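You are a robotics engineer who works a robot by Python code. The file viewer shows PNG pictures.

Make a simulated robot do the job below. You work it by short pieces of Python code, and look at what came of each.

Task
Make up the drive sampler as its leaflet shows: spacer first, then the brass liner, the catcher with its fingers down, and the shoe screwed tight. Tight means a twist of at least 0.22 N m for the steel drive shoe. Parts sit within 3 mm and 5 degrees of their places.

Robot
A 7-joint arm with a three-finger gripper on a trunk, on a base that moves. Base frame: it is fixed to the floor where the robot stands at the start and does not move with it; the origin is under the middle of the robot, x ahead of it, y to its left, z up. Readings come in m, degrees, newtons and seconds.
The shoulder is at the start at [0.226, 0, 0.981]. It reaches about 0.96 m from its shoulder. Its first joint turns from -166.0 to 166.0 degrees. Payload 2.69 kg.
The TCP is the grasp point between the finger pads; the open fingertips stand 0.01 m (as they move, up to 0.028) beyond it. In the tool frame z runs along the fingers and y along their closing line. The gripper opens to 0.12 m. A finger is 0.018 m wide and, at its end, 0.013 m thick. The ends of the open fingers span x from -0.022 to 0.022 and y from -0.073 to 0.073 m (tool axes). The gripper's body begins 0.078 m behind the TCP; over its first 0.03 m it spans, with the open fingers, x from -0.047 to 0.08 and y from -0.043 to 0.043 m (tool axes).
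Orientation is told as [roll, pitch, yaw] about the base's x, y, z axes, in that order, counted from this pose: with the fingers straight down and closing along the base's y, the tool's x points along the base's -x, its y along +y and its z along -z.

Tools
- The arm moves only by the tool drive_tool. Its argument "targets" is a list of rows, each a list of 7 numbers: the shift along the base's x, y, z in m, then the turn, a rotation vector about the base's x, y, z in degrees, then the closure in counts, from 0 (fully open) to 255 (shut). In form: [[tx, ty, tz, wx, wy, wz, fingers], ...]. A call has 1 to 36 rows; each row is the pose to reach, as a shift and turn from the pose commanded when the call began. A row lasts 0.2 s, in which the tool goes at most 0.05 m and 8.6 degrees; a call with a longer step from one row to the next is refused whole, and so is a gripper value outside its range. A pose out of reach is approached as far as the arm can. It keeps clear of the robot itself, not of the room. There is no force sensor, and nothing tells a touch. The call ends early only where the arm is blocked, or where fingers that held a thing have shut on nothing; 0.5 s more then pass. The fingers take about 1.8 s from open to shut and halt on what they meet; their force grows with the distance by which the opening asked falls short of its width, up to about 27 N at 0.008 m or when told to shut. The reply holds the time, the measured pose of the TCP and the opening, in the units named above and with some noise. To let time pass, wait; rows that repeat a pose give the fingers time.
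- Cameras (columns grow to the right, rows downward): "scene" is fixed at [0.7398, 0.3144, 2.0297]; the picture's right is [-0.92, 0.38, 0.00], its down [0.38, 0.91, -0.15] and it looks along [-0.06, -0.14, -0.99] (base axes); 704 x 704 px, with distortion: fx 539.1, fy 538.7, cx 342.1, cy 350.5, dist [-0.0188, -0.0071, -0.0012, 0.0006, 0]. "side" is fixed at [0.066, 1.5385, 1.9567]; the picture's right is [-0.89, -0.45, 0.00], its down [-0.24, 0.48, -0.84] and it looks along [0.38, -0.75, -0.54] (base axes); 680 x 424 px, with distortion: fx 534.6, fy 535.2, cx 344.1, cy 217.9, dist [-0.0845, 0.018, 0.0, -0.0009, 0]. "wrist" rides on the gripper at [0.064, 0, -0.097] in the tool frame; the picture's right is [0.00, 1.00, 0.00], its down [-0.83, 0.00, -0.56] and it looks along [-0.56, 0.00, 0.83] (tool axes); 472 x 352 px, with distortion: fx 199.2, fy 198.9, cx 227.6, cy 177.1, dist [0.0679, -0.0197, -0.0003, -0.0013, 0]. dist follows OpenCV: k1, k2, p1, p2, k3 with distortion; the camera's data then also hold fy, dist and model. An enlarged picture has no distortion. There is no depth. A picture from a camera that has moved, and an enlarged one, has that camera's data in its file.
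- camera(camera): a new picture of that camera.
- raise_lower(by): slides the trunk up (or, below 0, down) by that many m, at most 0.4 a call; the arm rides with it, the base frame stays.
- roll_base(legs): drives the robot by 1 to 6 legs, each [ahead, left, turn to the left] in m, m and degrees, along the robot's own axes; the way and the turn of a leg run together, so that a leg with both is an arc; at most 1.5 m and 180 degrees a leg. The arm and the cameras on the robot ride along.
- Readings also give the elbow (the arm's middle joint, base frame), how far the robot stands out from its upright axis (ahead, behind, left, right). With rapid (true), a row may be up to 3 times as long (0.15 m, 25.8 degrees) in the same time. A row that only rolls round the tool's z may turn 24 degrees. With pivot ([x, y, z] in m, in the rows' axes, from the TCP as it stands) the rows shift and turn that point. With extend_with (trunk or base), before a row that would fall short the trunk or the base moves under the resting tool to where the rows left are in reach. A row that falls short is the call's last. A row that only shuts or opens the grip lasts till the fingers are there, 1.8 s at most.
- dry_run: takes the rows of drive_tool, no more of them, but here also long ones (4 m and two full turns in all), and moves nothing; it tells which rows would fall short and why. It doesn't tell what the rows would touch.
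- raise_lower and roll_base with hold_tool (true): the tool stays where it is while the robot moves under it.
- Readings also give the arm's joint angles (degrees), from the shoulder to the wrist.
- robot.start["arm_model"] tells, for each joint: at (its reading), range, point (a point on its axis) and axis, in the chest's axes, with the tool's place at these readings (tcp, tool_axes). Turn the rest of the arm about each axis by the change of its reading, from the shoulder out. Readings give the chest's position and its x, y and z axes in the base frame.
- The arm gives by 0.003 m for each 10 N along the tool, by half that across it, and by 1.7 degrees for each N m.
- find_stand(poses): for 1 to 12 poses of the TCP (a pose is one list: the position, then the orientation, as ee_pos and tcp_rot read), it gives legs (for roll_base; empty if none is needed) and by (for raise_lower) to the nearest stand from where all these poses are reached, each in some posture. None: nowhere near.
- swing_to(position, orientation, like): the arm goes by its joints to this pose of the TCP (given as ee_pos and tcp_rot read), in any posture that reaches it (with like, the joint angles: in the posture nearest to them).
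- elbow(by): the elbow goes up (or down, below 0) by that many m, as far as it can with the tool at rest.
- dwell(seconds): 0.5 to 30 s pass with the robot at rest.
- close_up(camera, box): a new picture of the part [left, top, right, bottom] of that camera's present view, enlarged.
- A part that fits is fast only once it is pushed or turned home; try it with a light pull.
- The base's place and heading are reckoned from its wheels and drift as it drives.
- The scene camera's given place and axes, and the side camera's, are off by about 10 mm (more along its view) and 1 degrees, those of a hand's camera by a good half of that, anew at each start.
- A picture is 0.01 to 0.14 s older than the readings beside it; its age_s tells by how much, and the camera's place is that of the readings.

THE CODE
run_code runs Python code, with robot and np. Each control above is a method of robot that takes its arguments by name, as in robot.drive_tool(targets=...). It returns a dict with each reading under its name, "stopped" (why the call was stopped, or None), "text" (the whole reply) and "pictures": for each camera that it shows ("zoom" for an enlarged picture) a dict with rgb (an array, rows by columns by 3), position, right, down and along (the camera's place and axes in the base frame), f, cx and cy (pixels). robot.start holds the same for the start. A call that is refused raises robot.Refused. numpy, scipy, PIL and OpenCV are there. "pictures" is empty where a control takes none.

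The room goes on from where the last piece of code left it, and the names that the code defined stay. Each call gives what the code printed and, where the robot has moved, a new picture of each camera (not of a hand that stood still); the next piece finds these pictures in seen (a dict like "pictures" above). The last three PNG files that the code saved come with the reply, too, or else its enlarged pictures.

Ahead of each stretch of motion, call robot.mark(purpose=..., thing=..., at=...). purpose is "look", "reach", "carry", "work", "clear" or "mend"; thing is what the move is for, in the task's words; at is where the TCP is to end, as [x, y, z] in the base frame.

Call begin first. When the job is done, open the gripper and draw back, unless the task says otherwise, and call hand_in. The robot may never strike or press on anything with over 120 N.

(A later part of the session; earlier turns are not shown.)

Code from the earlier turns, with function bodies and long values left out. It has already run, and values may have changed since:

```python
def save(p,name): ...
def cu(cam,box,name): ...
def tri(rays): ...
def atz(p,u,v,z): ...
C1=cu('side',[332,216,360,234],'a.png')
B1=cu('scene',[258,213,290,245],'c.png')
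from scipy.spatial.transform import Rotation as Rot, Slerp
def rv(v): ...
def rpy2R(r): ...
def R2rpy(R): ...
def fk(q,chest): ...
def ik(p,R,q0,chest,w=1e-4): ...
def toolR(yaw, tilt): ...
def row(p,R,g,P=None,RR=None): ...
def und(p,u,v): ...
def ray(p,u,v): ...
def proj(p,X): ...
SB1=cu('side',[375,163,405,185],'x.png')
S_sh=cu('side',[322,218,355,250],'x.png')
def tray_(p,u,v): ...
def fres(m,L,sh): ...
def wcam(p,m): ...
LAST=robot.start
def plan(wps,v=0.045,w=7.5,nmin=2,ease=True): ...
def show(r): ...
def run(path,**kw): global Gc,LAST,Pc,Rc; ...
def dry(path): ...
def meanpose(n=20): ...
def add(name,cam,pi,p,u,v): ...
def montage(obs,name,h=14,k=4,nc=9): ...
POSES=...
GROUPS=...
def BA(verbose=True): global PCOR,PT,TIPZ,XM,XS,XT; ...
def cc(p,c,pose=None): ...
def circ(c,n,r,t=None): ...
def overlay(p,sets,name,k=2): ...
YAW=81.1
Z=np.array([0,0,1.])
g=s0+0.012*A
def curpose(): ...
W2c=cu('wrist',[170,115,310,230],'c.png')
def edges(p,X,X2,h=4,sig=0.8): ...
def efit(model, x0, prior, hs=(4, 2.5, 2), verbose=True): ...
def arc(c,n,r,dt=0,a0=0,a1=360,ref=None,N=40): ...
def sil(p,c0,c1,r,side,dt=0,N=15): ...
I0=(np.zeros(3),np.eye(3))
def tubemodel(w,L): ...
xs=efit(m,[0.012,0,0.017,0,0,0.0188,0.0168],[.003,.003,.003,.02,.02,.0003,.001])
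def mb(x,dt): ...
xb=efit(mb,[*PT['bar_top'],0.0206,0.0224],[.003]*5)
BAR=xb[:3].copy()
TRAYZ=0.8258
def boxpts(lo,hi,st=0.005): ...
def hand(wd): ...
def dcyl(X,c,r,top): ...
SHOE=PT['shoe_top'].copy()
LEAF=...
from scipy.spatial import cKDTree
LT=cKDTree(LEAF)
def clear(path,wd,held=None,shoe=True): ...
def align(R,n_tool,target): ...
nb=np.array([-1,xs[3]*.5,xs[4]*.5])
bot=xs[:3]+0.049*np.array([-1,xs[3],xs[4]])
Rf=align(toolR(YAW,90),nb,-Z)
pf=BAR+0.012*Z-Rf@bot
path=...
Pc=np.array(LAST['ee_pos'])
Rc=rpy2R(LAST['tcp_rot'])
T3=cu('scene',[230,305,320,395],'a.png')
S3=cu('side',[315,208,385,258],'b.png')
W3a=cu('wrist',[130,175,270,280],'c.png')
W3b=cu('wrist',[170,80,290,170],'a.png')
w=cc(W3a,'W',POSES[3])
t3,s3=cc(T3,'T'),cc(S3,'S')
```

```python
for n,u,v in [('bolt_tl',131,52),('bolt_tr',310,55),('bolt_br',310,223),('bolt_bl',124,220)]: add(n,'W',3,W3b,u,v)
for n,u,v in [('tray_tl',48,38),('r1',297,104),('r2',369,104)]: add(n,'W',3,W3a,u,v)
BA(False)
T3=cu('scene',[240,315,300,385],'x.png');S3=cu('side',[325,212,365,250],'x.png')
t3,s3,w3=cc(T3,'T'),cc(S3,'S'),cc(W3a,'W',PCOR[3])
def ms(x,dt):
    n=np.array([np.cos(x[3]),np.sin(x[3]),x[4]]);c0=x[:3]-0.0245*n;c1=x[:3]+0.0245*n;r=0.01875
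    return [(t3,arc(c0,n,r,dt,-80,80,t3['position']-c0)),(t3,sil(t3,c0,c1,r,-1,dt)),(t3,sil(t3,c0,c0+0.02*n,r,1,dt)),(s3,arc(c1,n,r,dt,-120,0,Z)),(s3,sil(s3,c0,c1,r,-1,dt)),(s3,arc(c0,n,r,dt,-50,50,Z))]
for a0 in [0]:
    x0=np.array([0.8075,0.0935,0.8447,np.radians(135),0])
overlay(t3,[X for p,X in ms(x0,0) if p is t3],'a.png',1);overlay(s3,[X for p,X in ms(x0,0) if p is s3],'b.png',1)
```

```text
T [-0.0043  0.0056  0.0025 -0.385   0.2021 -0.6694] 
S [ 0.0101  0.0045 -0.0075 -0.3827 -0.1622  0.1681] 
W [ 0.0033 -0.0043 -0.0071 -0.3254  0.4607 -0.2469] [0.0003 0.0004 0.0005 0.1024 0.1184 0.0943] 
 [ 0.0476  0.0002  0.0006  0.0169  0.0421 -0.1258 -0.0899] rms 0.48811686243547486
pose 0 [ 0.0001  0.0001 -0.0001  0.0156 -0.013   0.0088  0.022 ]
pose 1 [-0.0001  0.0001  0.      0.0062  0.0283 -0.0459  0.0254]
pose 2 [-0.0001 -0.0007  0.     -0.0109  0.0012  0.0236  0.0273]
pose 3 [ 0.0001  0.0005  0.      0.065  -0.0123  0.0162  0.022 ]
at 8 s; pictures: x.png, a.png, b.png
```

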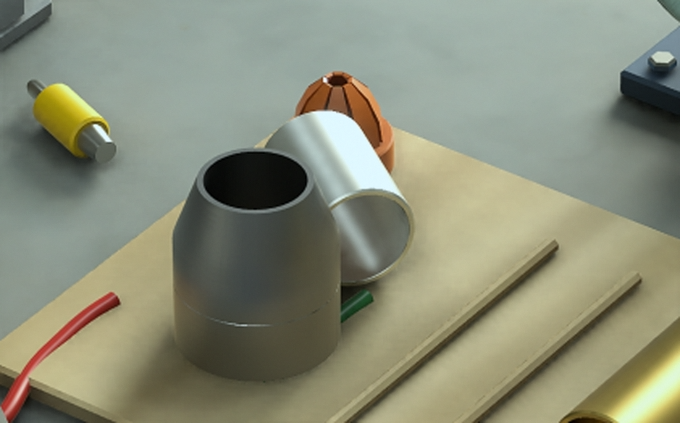

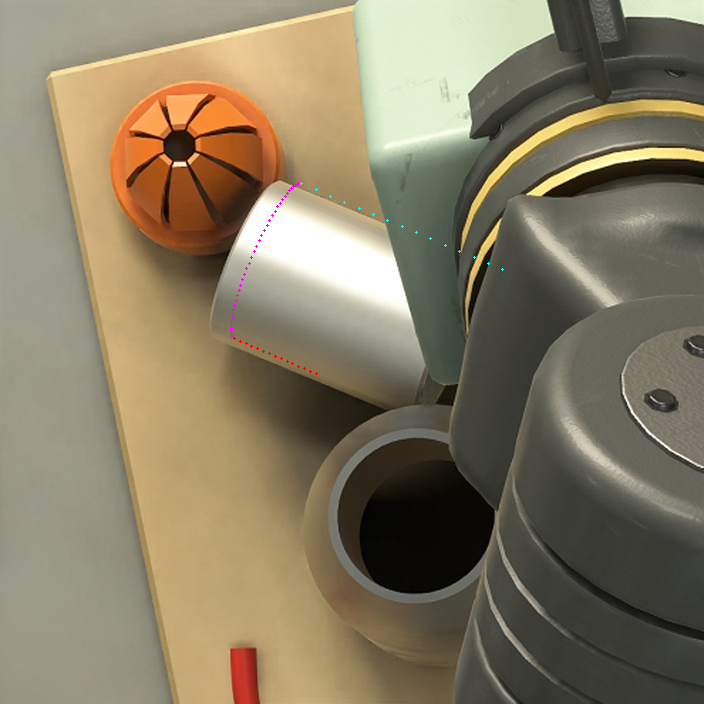

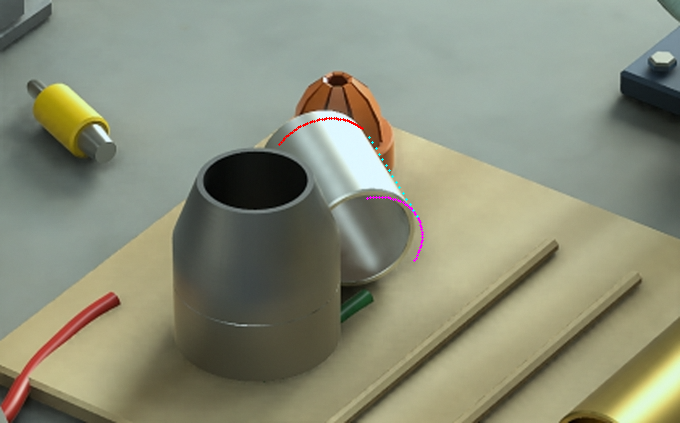

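```python
def ms(x,dt):
    n=np.array([np.cos(x[3]),np.sin(x[3]),x[4]]);c0=x[:3]-0.0245*n;c1=x[:3]+0.0245*n;r=0.01875
    return [(t3,arc(c0,n,r,dt,-80,80,t3['position']-c0)),(t3,sil(t3,c0,c0+0.022*n,r,-1,dt)),(t3,sil(t3,c0,c0+0.04*n,r,1,dt)),(s3,arc(c1,n,r,dt,-150,-50,Z)),(s3,sil(s3,c0,c1,r,-1,dt)),(s3,arc(c0,n,r,dt,-50,50,Z))]
x0=np.array([0.811,0.0905,0.8447,np.radians(135),0])
xsp=efit(ms,x0,[.005,.005,.002,.1,.02],hs=(8,4,2))
overlay(t3,[X for p,X in ms(xsp,0) if p is t3],'a.png',1);overlay(s3,[X for p,X in ms(xsp,0) if p is s3],'b.png',1)
CAT=tri([ray(t3,179,145),ray(s3,338,78)])[0];print(CAT,np.degrees(xsp[3]))
n=np.array([np.cos(xsp[3]),np.sin(xsp[3]),0]);l=np.cross(Z,n)
for k,P_ in(('catcher',CAT),('shoe',SHOE)): print(k,(P_-xsp[:3])@n,(P_-xsp[:3])@l)
sh=cc(S_sh,'S');cs=cc(C1,'S')
c0=PT['catch_top'];b=np.r_[c0[:2],0.8258];sb_=np.r_[PT['shoe_top'][:2],0.8258]
overlay(sh,[circ(sb_,Z,.0275),circ(sb_+0.016*Z,Z,.0275),circ(sb_+0.035*Z,Z,.0275),circ(PT['shoe_top'],Z,.019),circ(b,Z,.01875),circ(b+0.012*Z,Z,.01875)],'c.png',2)
```

```text
fit [0.8115 0.0914 0.8458 2.3517 0.0228] med px 0.26779245650770667
[0.8325 0.0481 0.8612] 134.74369235294859
catcher -0.045529792245759315 0.01559450414719316
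shoe 0.0402474875400855 -0.04050095386011392
at 8 s; pictures: a.png, b.png, c.png
```

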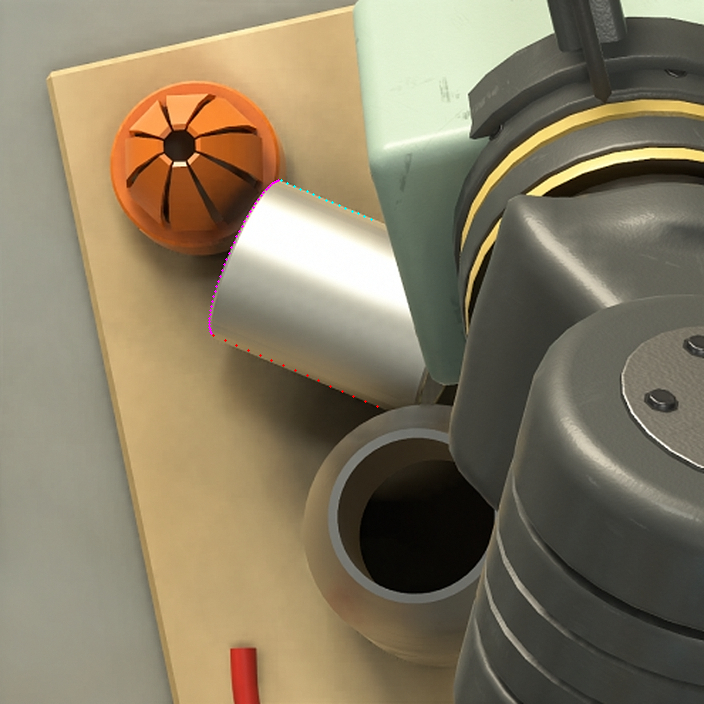

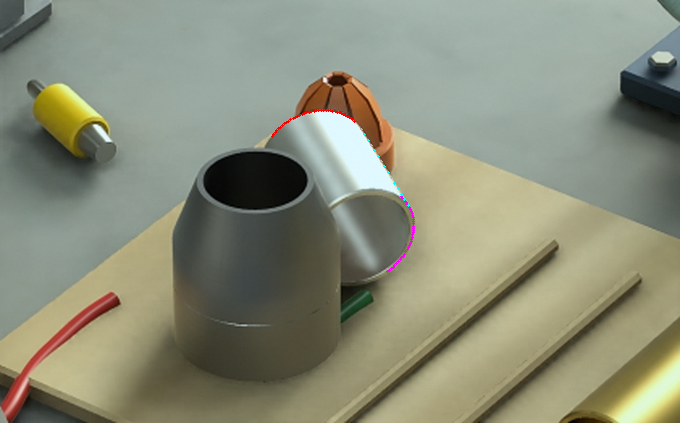

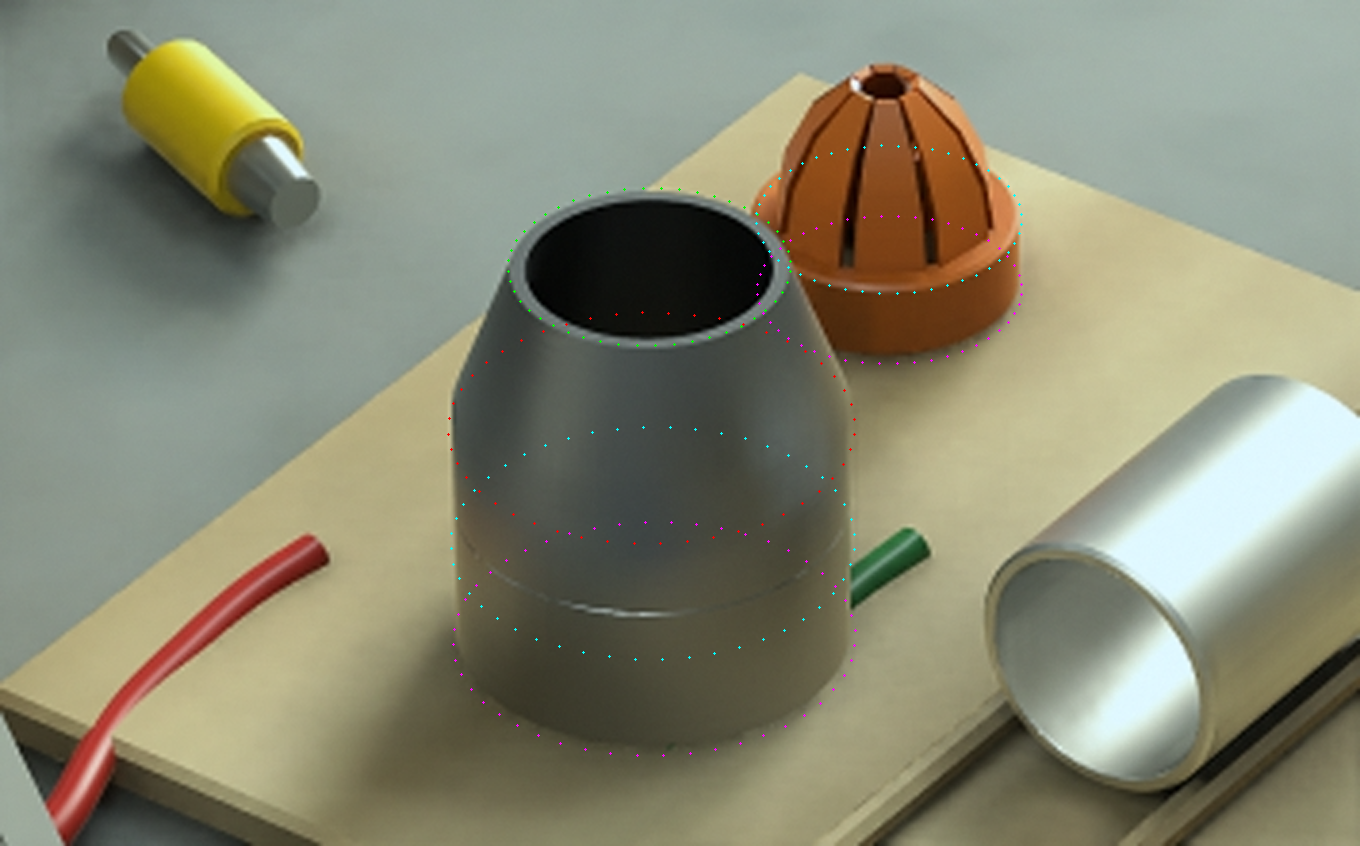

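```python
TRAYZ=0.8273; SHOE=PT['shoe_top'].copy()
Y2=np.degrees(xsp[3]); g=xsp[:3]-0.004*n; g[2]=0.8590
path=plan([(g+[-0.012,-0.004,0.085],toolR(Y2-6,4),140),(g+[0,0,0.045],toolR(Y2,0),140)])
path=plan([(g+[-0.012,-0.004,0.085],toolR(Y2-6,4),140),(g+[0,0,0.05],toolR(Y2,0),140),(g,toolR(Y2,0),140)],v=0.022)
clear(path,0.056)
if dry(path):
    robot.mark(purpose='mend',thing='spacer',at=g.tolist())
    r=run(path+[(g,toolR(Y2,0),255)])
W4=cu('wrist',[165,95,315,225],'a.png')
```

```text
fing barrel/shoe/tray/leaflet mm [ 84.4   6.    4.9 148.3] at [ 0 12 14 11] of 15
knuck barrel/shoe/tray/leaflet mm [104.3   6.5  44.9 143. ] at [ 5 14 14 11] of 15
body barrel/shoe/tray/leaflet mm [118.5  50.  109.7 134. ] at [ 9 14 14 14] of 15
15 every row is in reach
t 12.3 pos [0.8139, 0.0901, 0.8593] rot [0.1, 0.3, 134.6] w 0.0367 stopped None
 q [-48.2, 107.0, 93.7, 77.6, 72.5, 90.0, 16.6] elbow [0.4809, 0.2323, 1.0824] chest [0.1255, 0.0003, 0.9805]
 err mm [-0.4141  1.5541  0.3   ] deg [-0.28 -0.14 -0.14]
at 12 s; pictures: scene, wrist, side, a.png
```

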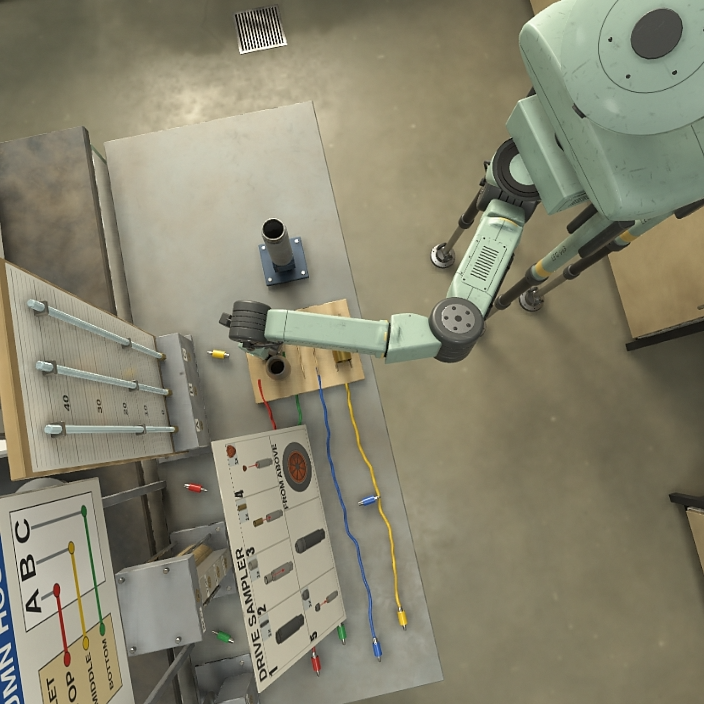

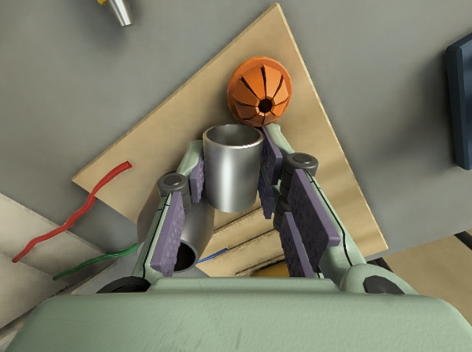

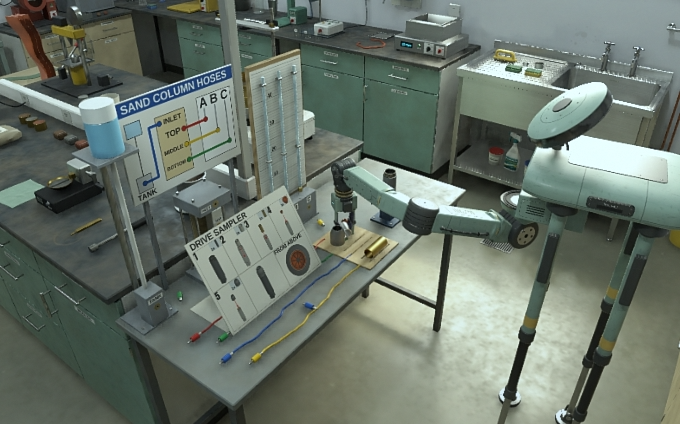

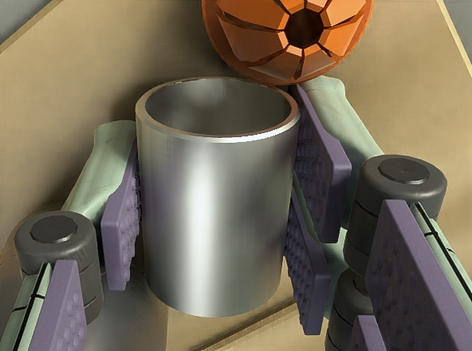

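```python
def inhand(p,x0,L=0.049,name='a.png',hs=(6,3,2)):
    w=cc(p,'W',I0);m=tubemodel(w,L)
    x=efit(m,x0,[.003,.003,.003,.03,.03,.0003,.001],hs=hs);overlay(w,[X for _,X in m(x,0)],name);return x
POSES[4]=(*curpose(),0.0367); W4f=seen['wrist']
xs=inhand(W4,[0.0205,0,0.013,0,0,0.01875,0.0166])
robot.mark(purpose='carry',thing='spacer',at=[0.715,-0.072,1.052])
r=run(plan([(g+[0,0,0.035],Rc,255)],v=0.012))
W5=cu('wrist',[165,95,315,225],'b.png')
xs2=inhand(W5,xs,name='b.png')
```

```text
pose [0.815  0.0887 0.8603] [  0.198    0.3675 134.7681] sd [0. 0. 0.] [0. 0. 0.]
fit [ 0.0201  0.0001  0.0127 -0.0099  0.0188  0.0189  0.0164] med px 0.30063348105252397
t 13.6 pos [0.8133, 0.0885, 0.8948] rot [0.1, 0.3, 134.6] w 0.0367 stopped None
 q [-47.8, 109.4, 91.8, 75.4, 70.6, 93.0, 17.6] elbow [0.4815, 0.2274, 1.0985] chest [0.1255, 0.0003, 0.9805]
 err mm [-1.0141 -0.0459  0.8   ] deg [-0.28 -0.14 -0.14]
fit [ 0.0197  0.      0.0133 -0.0082  0.0136  0.0189  0.0164] med px 0.2663020820190108
at 14 s; pictures: scene, wrist, side, a.png, b.png
```

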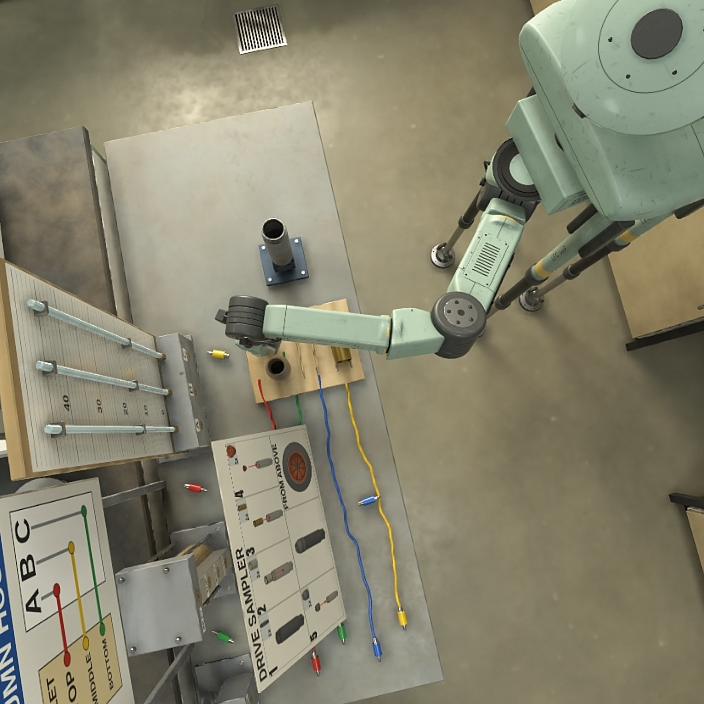

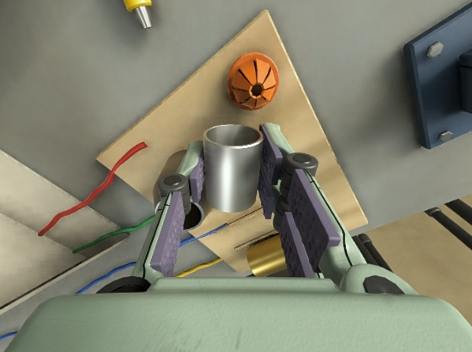

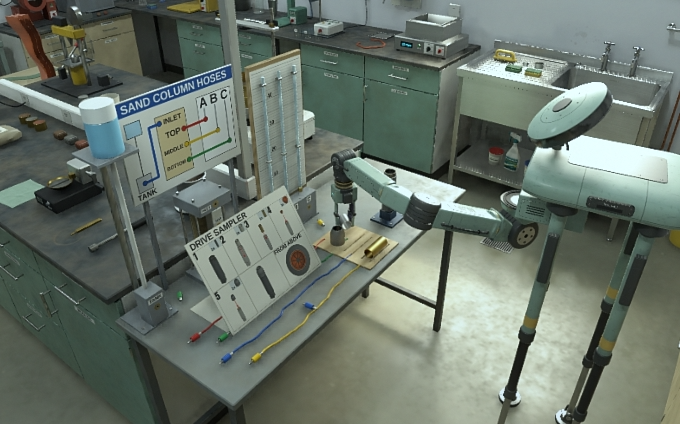

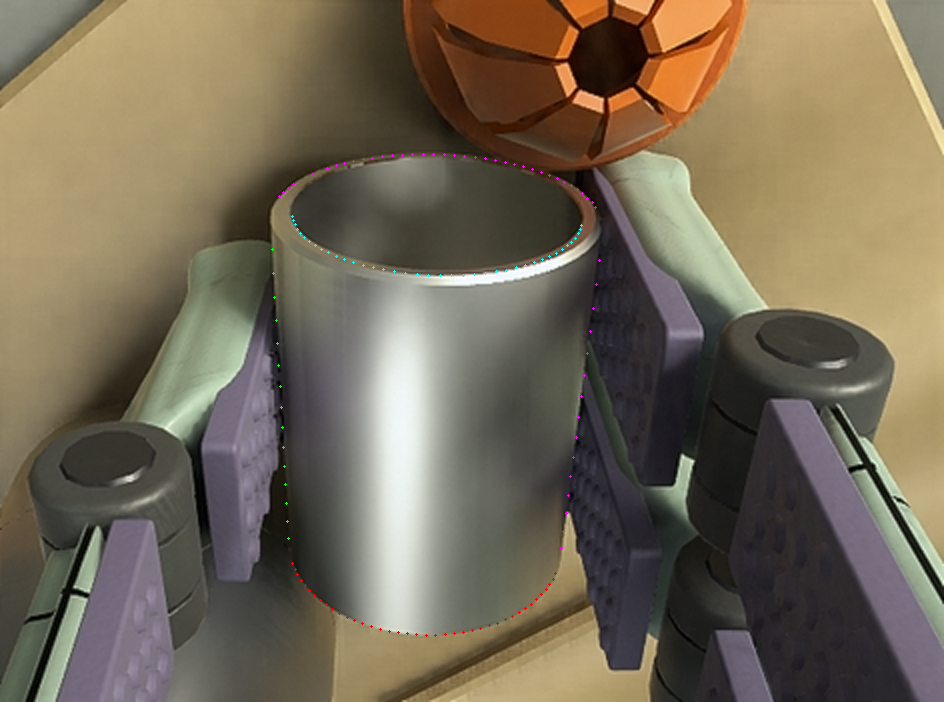

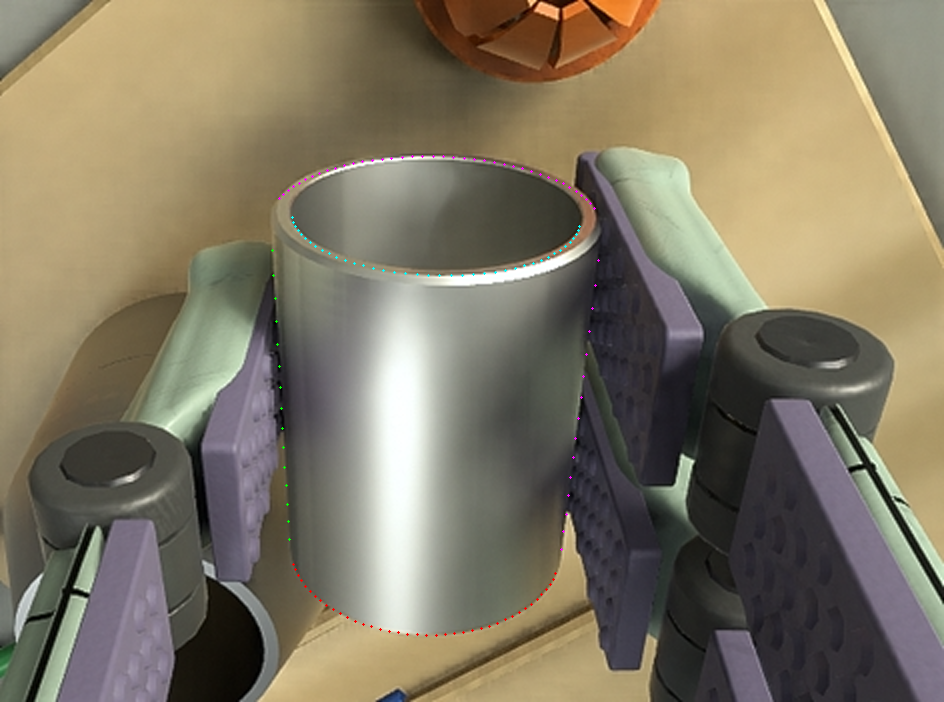

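```python
POSES[5]=(*curpose(),0.0367)
W5c=cu('wrist',[205,5,320,120],'c.png');W5b=cu('wrist',[390,20,472,160],'x.png')
b1,sb=cc(B1,'T'),cc(SB1,'S')
xb=efit(mb,[*PT['bar_top'],0.0206,0.0224],[.003]*5,hs=(6,3,2));BAR=xb[:3].copy()
xs=(xs+xs2)/2
nb=np.array([-1,xs[3]*.7,xs[4]*.4]);bot=xs[:3]+0.049*np.array([-1,xs[3],xs[4]]);print(bot)
Rf=align(toolR(YAW,90),nb,-Z);pf=BAR+0.010*Z-Rf@bot
path=plan([([0.805,0.08,0.94],toolR(128,10),255),([0.76,0.04,1.02],toolR(105,48),255),([0.724,-0.035,1.078],toolR(86,82),255),(pf,Rf,255)],v=0.03,w=6)
clear(path,0.037,np.vstack([circ(bot,nb,.019),circ(xs[:3],nb,.019)]))
if dry(path):
    r=run(path)
    W6=cu('wrist',[145,110,325,265],'a.png'); T6=cu('scene',[245,195,305,255],'b.png'); S6=cu('side',[365,145,415,190],'c.png')
```

```text
pose [0.8152 0.0906 0.8951] [  0.0643   0.2864 134.7944] sd [0. 0. 0.] [0. 0. 0.]
fit [ 0.7126 -0.0848  1.0283  0.0207  0.0224] med px 0.26613973058920626
[-0.0291 -0.0004  0.0138]
fing barrel/shoe/tray/leaflet mm [ 17.2  10.   44.8 157. ] at [18  0  0  0] of 19
knuck barrel/shoe/tray/leaflet mm [ 18.   27.4  84.8 151.8] at [18  0  0  0] of 19
body barrel/shoe/tray/leaflet mm [ 69.8  90.8 150.5 117.9] at [18  0  0 18] of 19
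held barrel/shoe/tray/leaflet mm [ 10.    3.9  39.8 155.5] at [18  0  0  0] of 19
19 every row is in reach
t 17.8 pos [0.7128, -0.0709, 1.0675] rot [63.8, 89.3, 145.1] w 0.0367 stopped None
 q [-53.3, 70.9, 54.7, 91.1, 31.6, 76.8, 54.9] elbow [0.4561, 0.2628, 0.8811] chest [0.1256, 0.0003, 0.9806]
 err mm [-1.7233  0.3876 -0.0314] deg [-0.02  0.27  0.2 ]
at 18 s; pictures: scene, wrist, side, a.png, b.png, c.png
```

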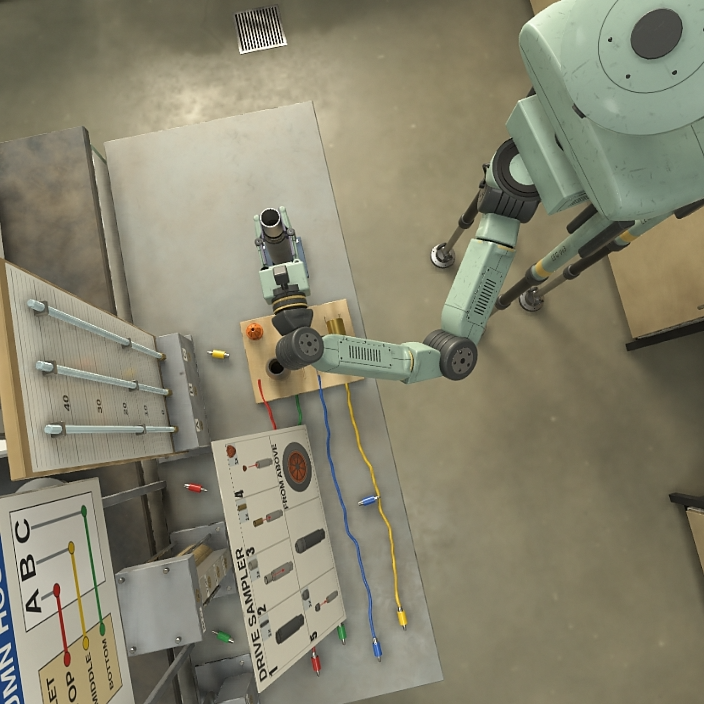

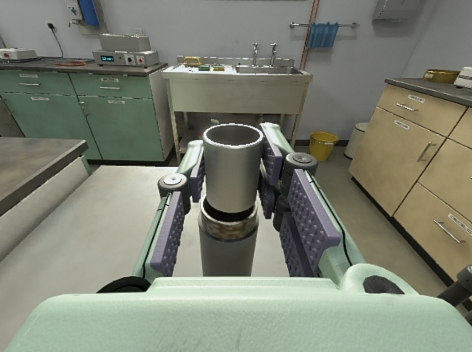

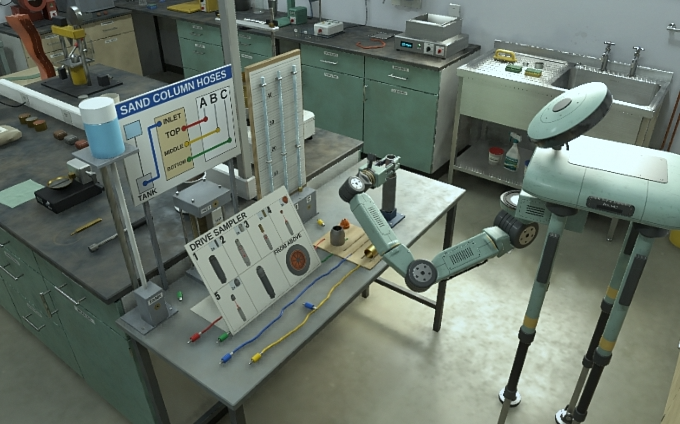

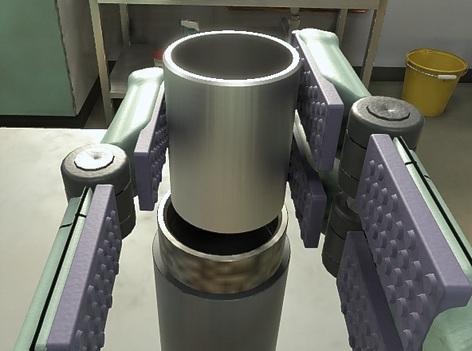

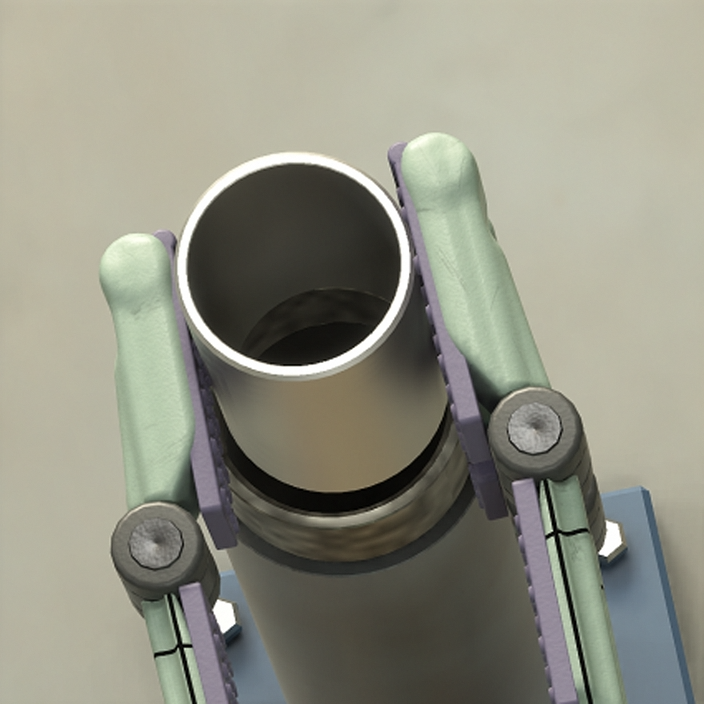

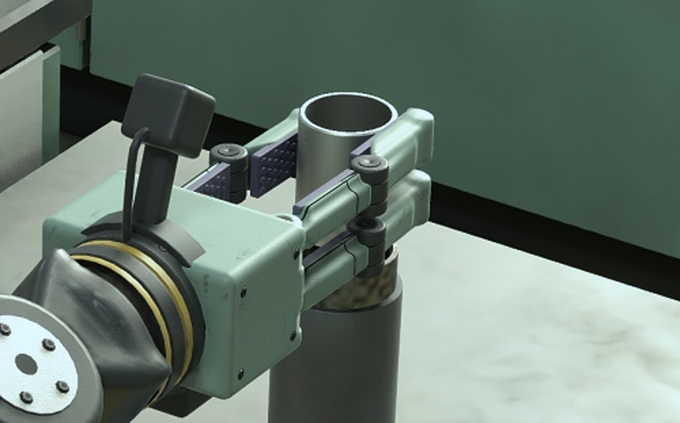

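```python
P6=curpose(); print(Pc,P6[0])
t6,s6=cc(T6,'T'),cc(S6,'S')
def joint_model(Wp,tp,sp,P,L,side=True):
    def m(x,dt):
        w=cc(Wp,'W',(P[0]+x[8:11],P[1]))
        B=x[:3];c1=x[3:6];n=np.array([x[6],x[7],1]);n/=np.linalg.norm(n);c0=c1+x[11]*n;r=x[12];ri=x[13];rb=x[14]
        o=[(b1,arc(B,Z,0.0207,dt)),(sb,arc(B,Z,0.0224,dt,-70,70,sb['position']-B))]
        for p in (w,tp):
            ref=p['position']-c0
            o+=[(p,arc(c0,n,ri,dt)),(p,arc(c1+0.0005*n,n,r,dt,-55,55,ref)),(p,arc(B,Z,0.0207,dt,-55,55,ref)),(p,arc(B-x[15]*Z,Z,rb,dt,-55,55,ref))]
        o+=[(w,sil(w,B-0.02*Z,B-0.07*Z,rb,sg,dt)) for sg in(1,-1)]
        if side: o+=[(sp,arc(c0,n,ri,dt))]
        return o
    return m
def ov(m,x,names):
    o=m(x,0)
    for pic,nm,k in names:
        ps=[(p,X) for p,X in o if p['rgb'] is pic['rgb']];overlay(ps[0][0],[X for _,X in ps],nm,k)
m=joint_model(W6,t6,s6,P6,0.049)
x0=np.r_[BAR,BAR+0.01*Z,0,0,0,0,0,0.049,0.01875,0.0165,0.0251,0.0162]
x=efit(m,x0,[.002]*6+[.02,.02]+[.001]*3+[.0005,.0001,.0005,.0005,.001],hs=(4,2.5,2))
print('offset mm',(x[3:6]-x[:3])*1000,'tilt',np.degrees(x[6:8]))
ov(m,x,[(W6,'a.png',2),(T6,'b.png',2),(S6,'c.png',1)])
```

```text
pose [ 0.7147 -0.072   1.0695] [ 77.08    89.1955 158.2507] sd [0. 0. 0.] [0. 0. 0.]
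[ 0.7145 -0.0713  1.0675] [ 0.714  -0.0714  1.0682]
fit [ 0.7126 -0.085   1.028   0.7115 -0.0828  1.0388  0.0021 -0.0259 -0.001  -0.0005 -0.0022  0.0477  0.019   0.0168  0.0247  0.0169] med px 0.23252482386227122
offset mm [-1.1488  2.1242 10.7878] tilt [ 0.1175 -1.4828]
at 18 s; pictures: a.png, b.png, c.png
```

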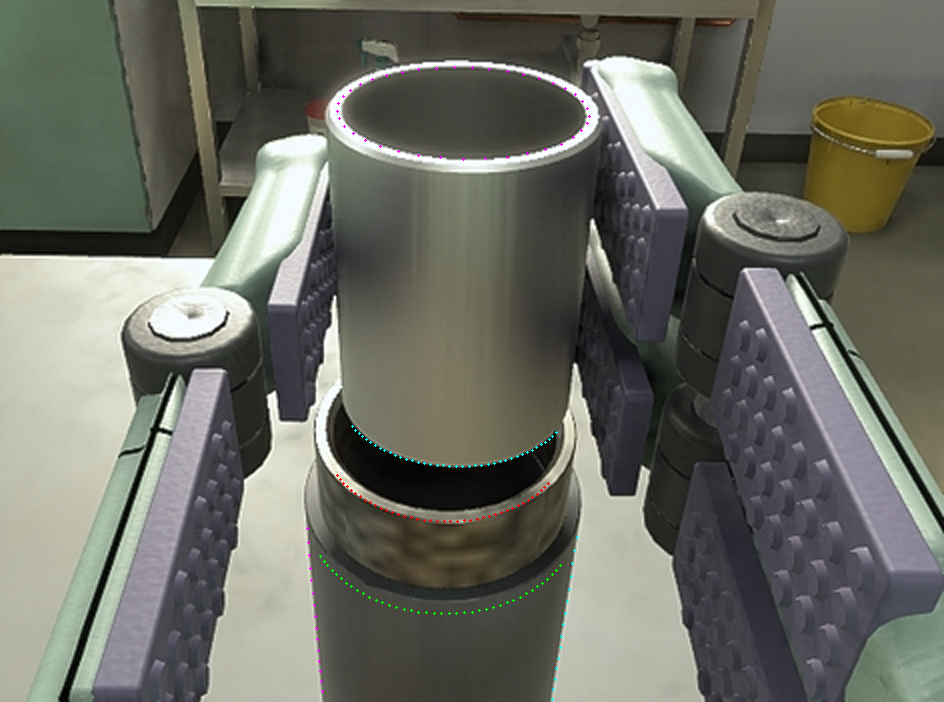

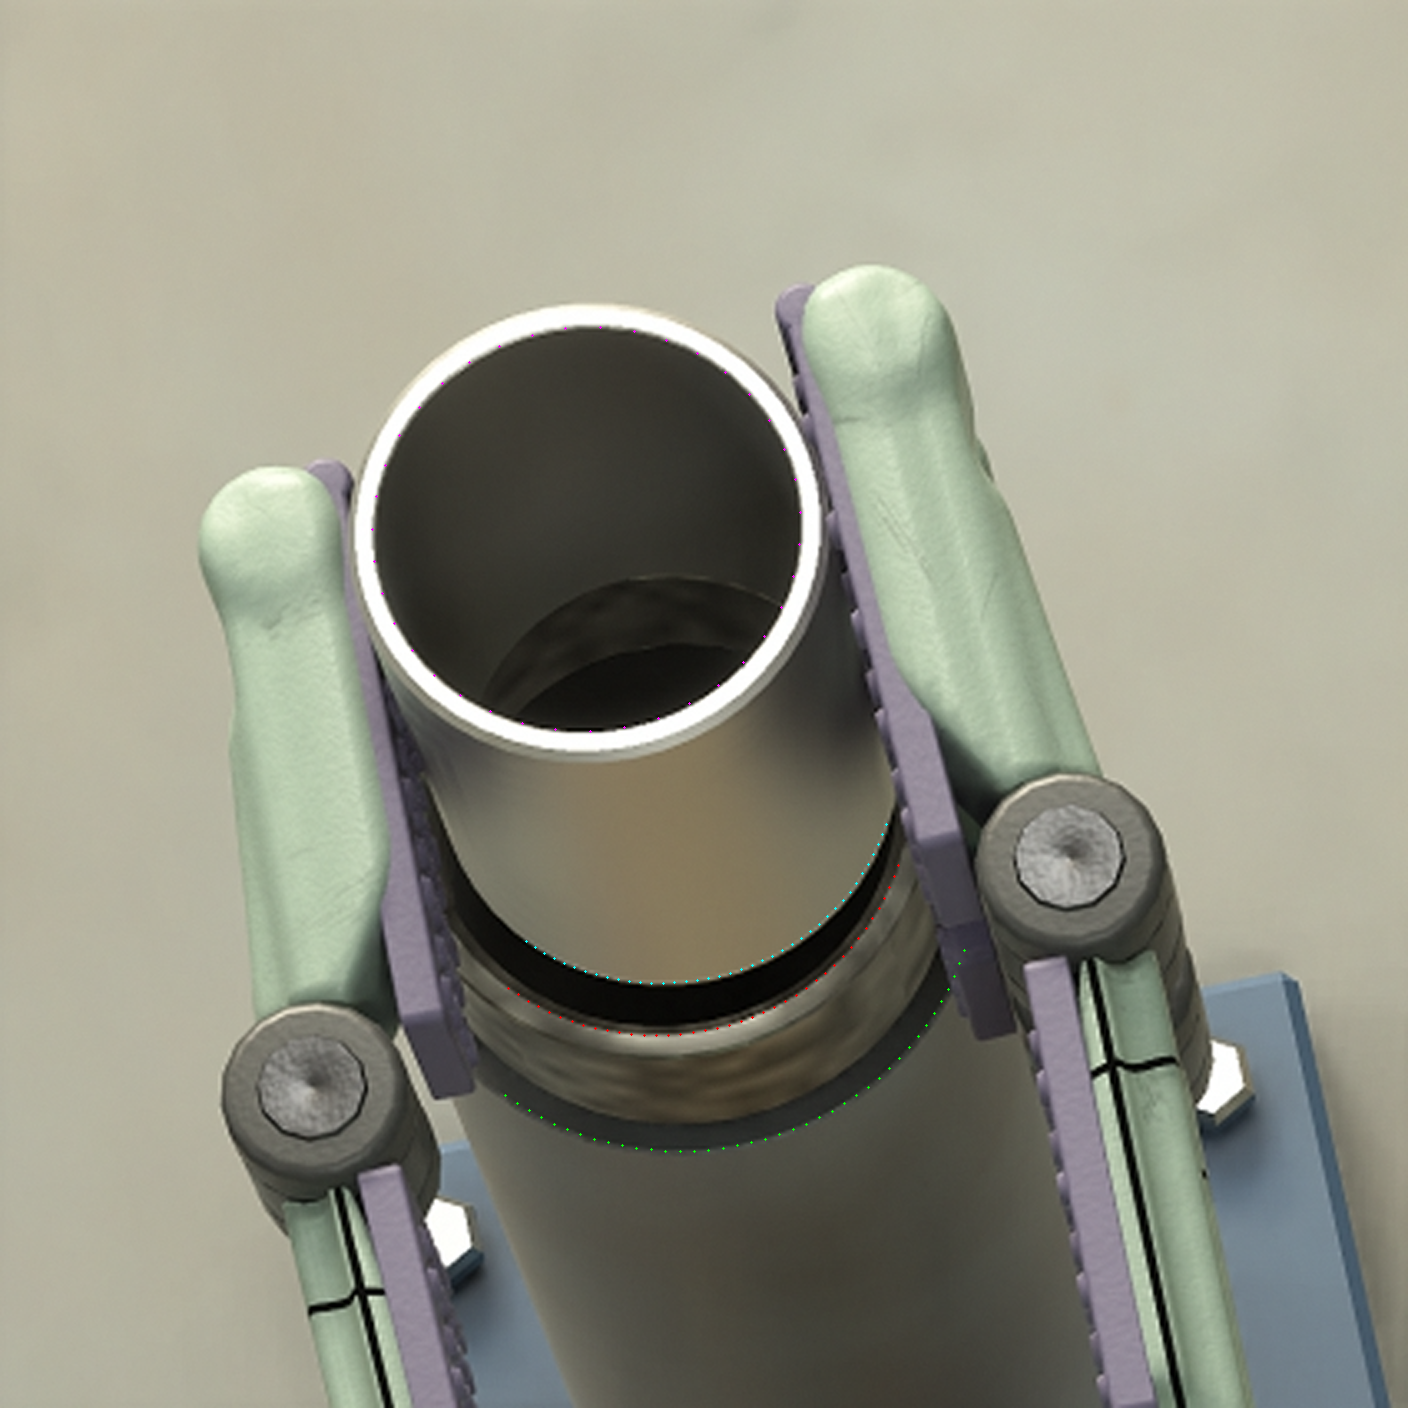

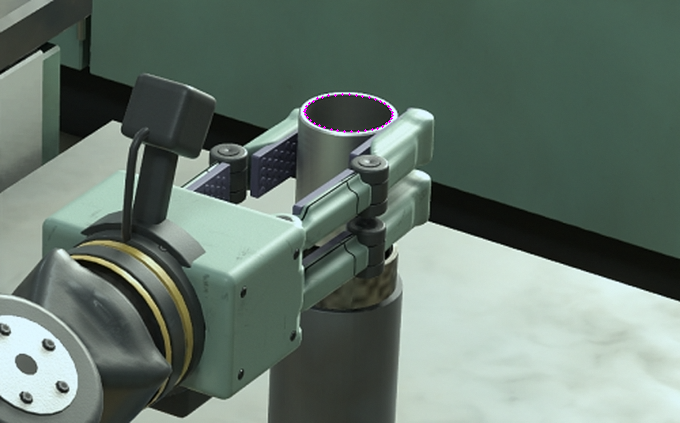

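```python
W6b=cu('wrist',[185,190,275,258],'x.png')
def barrel_w(Wp,P):
    w=cc(Wp,'W',P)
    def m(x,dt):
        B=x[:3];ref=w['position']-B
        return [(w,arc(B,Z,0.0207,dt,-105,105,ref)),(w,arc(B-0.0162*Z,Z,0.0227,dt,-70,70,ref)),(w,arc(B-0.0162*Z,Z,0.0251,dt,-100,100,ref))]+[(w,sil(w,B-0.018*Z,B-0.04*Z,0.0251,sg,dt)) for sg in(1,-1)]
    return m
mw=barrel_w(W6b,P6)
xw=efit(mw,BAR+[0.001,0.0,0.004],[.003]*3,hs=(10,6,3,2))
ov(mw,xw,[(W6b,'a.png',2)])
xs3=inhand(cu('wrist',[165,95,315,225],'x.png'),xs,name='b.png')
bot=xs3[:3]+0.049*np.array([-1,xs3[3],xs3[4]]);print('offset',(P6[0]+P6[1]@bot-xw)*1000)
def mb2(x,dt):
    B=x[:3];o=[]
    for p in (b1,sb):
        ref=p['position']-B
        o+=[(p,arc(B,Z,x[3],dt,-120,120,ref)),(p,arc(B-x[6]*Z,Z,x[4],dt,-70,70,ref)),(p,arc(B-x[6]*Z,Z,x[5],dt,-100,100,ref))]
    return o
xb2=efit(mb2,[*BAR,.0207,.0227,.0251,.0162],[.002]*7,hs=(4,3,2));ov(mb2,xb2,[(SB1,'c.png',2)])
```

```text
fit [ 0.7132 -0.0864  1.0307] med px 0.503871921127856
fit [ 0.0209 -0.0001  0.0119 -0.0049  0.0069  0.0186  0.0164] med px 0.17075695606169441
offset [-0.9602  3.0811  9.3388]
fit [ 0.7126 -0.0849  1.0283  0.0207  0.0227  0.0252  0.0158] med px 0.3411475053594378
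at 18 s; pictures: x.png, b.png, c.png
```

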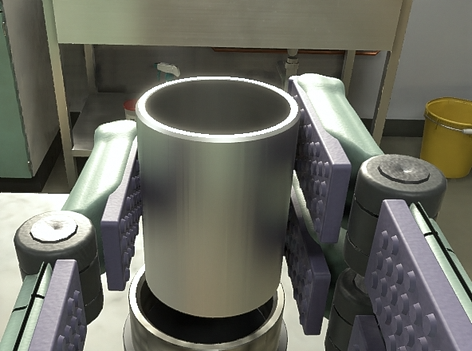

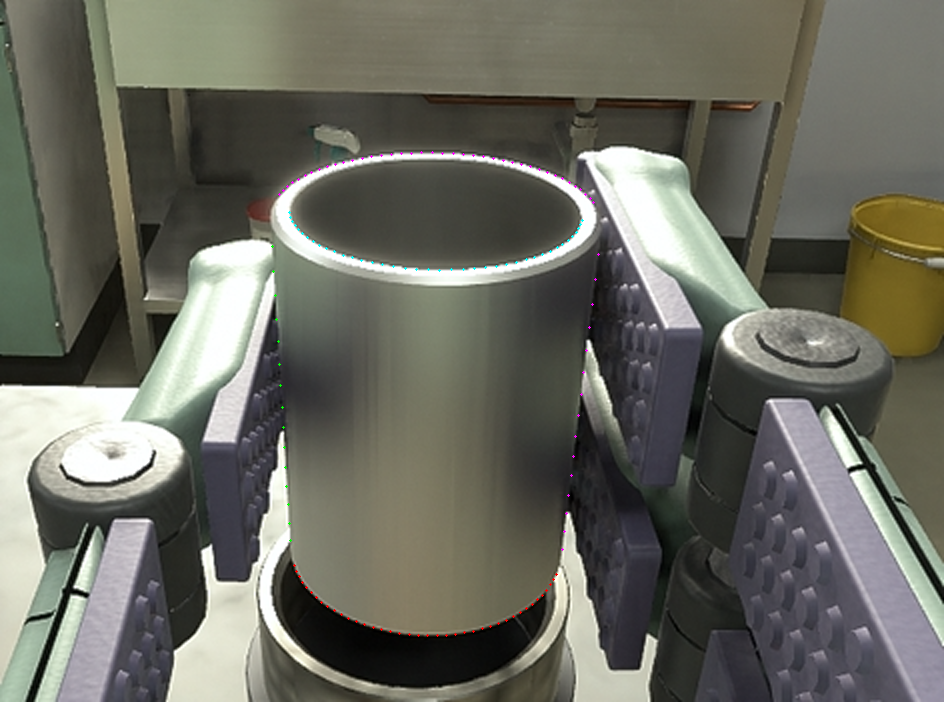

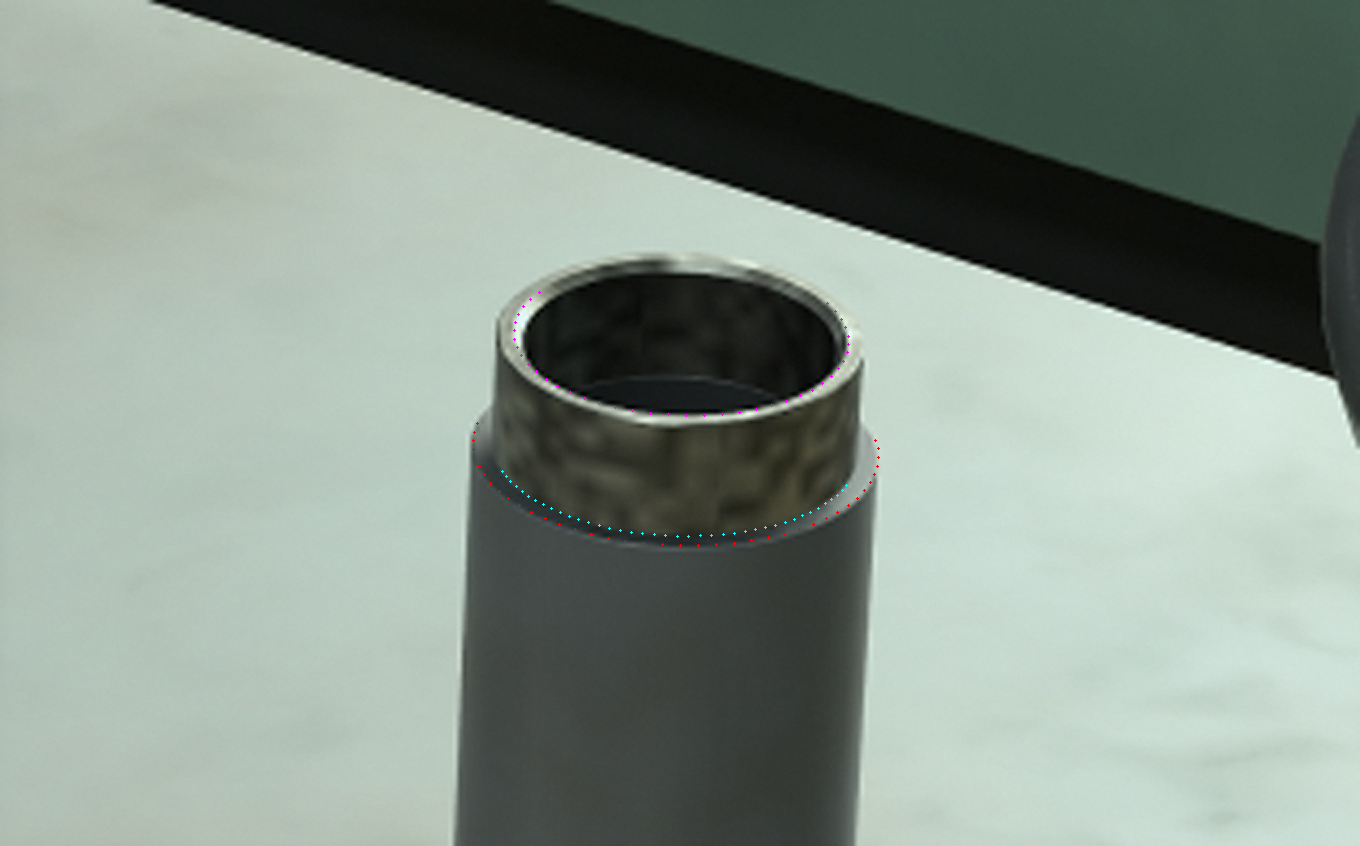

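```python
BAR=xb2[:3].copy()
def joint2(Wa,Wb,tp,sp,P):
    def m(x,dt):
        pose=(P[0]+x[5:8],P[1]);wa=cc(Wa,'W',pose);wb=cc(Wb,'W',pose);B=BAR
        c1=x[:3];n=np.array([x[3],x[4],1]);n/=np.linalg.norm(n);c0=c1+x[8]*n;r=x[9];ri=x[10]
        ref=wb['position']-B
        o=[(wb,arc(B,Z,0.0207,dt,-105,105,ref)),(wb,arc(B-0.0158*Z,Z,0.0227,dt,-70,70,ref)),(wb,arc(B-0.0158*Z,Z,0.0252,dt,-100,100,ref))]+[(wb,sil(wb,B-0.018*Z,B-0.04*Z,0.0252,sg,dt)) for sg in(1,-1)]
        o+=[(wa,arc(c0,n,ri,dt)),(wb,arc(c1+0.0005*n,n,r,dt,-70,70,ref))]
        ref=tp['position']-B
        o+=[(tp,arc(c0,n,ri,dt)),(tp,arc(c1+0.0005*n,n,r,dt,-60,60,ref))]
        if sp is not None: o+=[(sp,arc(c0,n,ri,dt))]
        return o
    return m
m=joint2(W6,W6b,t6,s6,P6)
x=efit(m,np.r_[BAR+[-.001,.002,.010],0,-0.015,BAR-xw,0.0485,0.01875,0.0166],[.003]*3+[.03,.03]+[.003]*3+[.001,.0003,.0005],hs=(4,2.5,2))
print('offset mm',(x[:3]-BAR)*1000,'tilt',np.degrees(x[3:5]))
print('tool x',P6[1][:,0],Rc[:,0])
ov(m,x,[(W6b,'a.png',2),(T6,'b.png',1)])
for nme,X in [('g+u',[.0169,.0421,-.1258]),('g-u',[-.0169,.0421,-.1258]),('g+l',[.0169,.0421,-.0899]),('g-l',[-.0169,.0421,-.0899])]: print(nme,proj(s6,P6[0]+P6[1]@X),proj(s6,P6[0]+x[5:8]+P6[1]@X))
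```

```text
fit [ 0.7113 -0.0836  1.0364  0.0048 -0.0102 -0.0004  0.002  -0.0015  0.0498  0.0189  0.0168] med px 0.15131475363914232
offset mm [-1.3748  1.2351  8.1206] tilt [ 0.2773 -0.5826]
tool x [ 0.0094 -0.0065  0.9999] [ 0.0053 -0.0074  1.    ]
g+u [[246.2465 283.0672]] [[244.9582 289.2627]]
g-u [[243.7922 365.2383]] [[242.5154 371.4106]]
g+l [[298.7211 245.4227]] [[297.4741 251.5181]]
g-l [[295.7886 326.8725]] [[294.5525 332.9456]]
at 18 s; pictures: a.png, b.png
```

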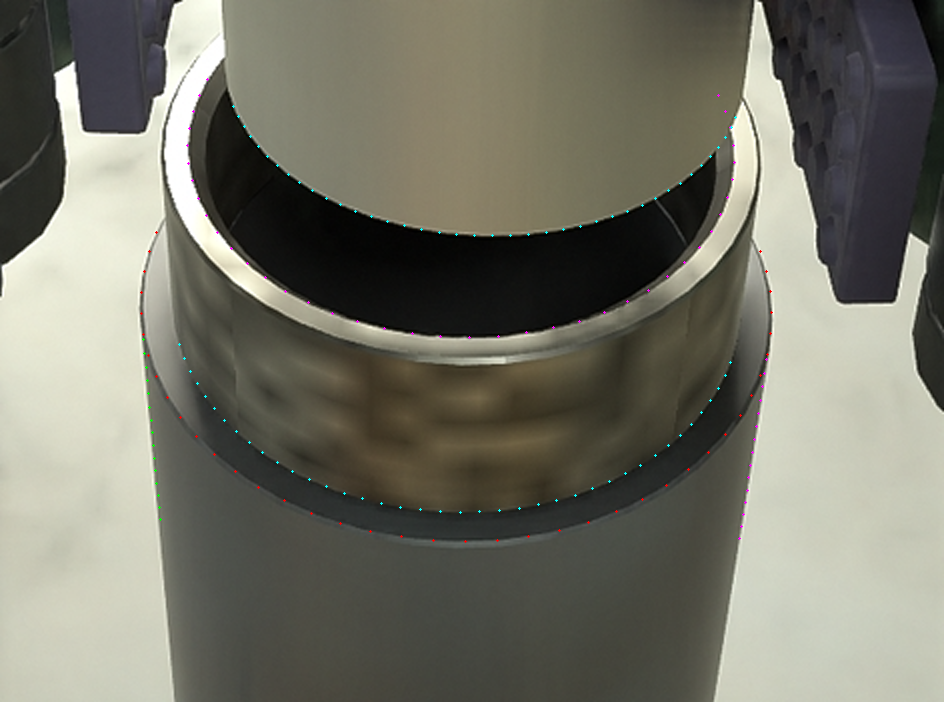

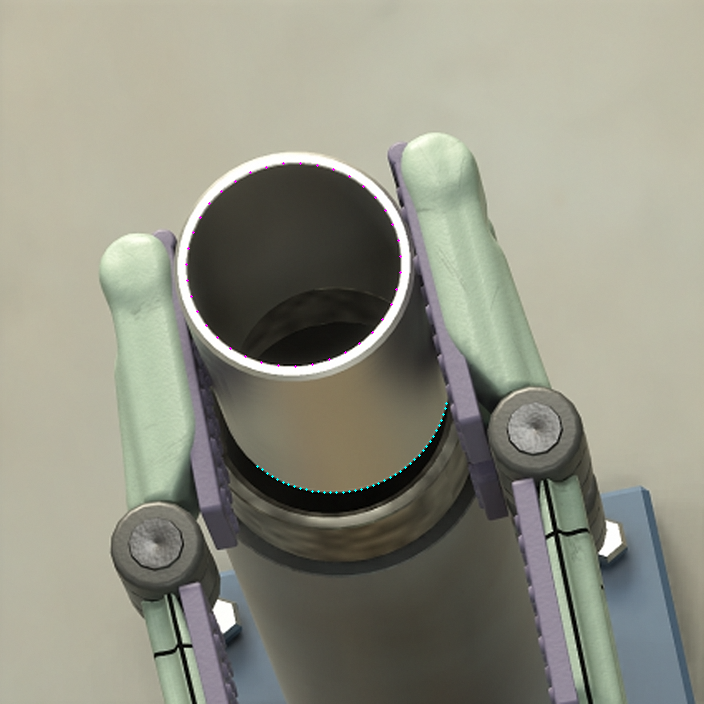

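```python
p0=Pc+[0.00135,-0.0014,0]
path=[(p0-dz*Z,Rc,255) for dz in (0.002,0.004,0.006,0.008,0.010,0.012,0.014)]
r=run(path)
W7=cu('wrist',[145,110,325,265],'a.png'); T7=cu('scene',[245,195,305,255],'b.png'); S7=cu('side',[365,145,415,190],'c.png')
```

```text
t 19.5 pos [0.7146, -0.0715, 1.0533] rot [59.3, 89.4, 140.4] w 0.0367 stopped None
 q [-53.4, 69.6, 55.5, 91.2, 32.4, 77.0, 55.9] elbow [0.4578, 0.2614, 0.8751] chest [0.1255, 0.0003, 0.9806]
 err mm [-1.2733  1.1876 -0.2314] deg [-0.04  0.16  0.  ]
at 19 s; pictures: scene, wrist, side, a.png, b.png, c.png
```

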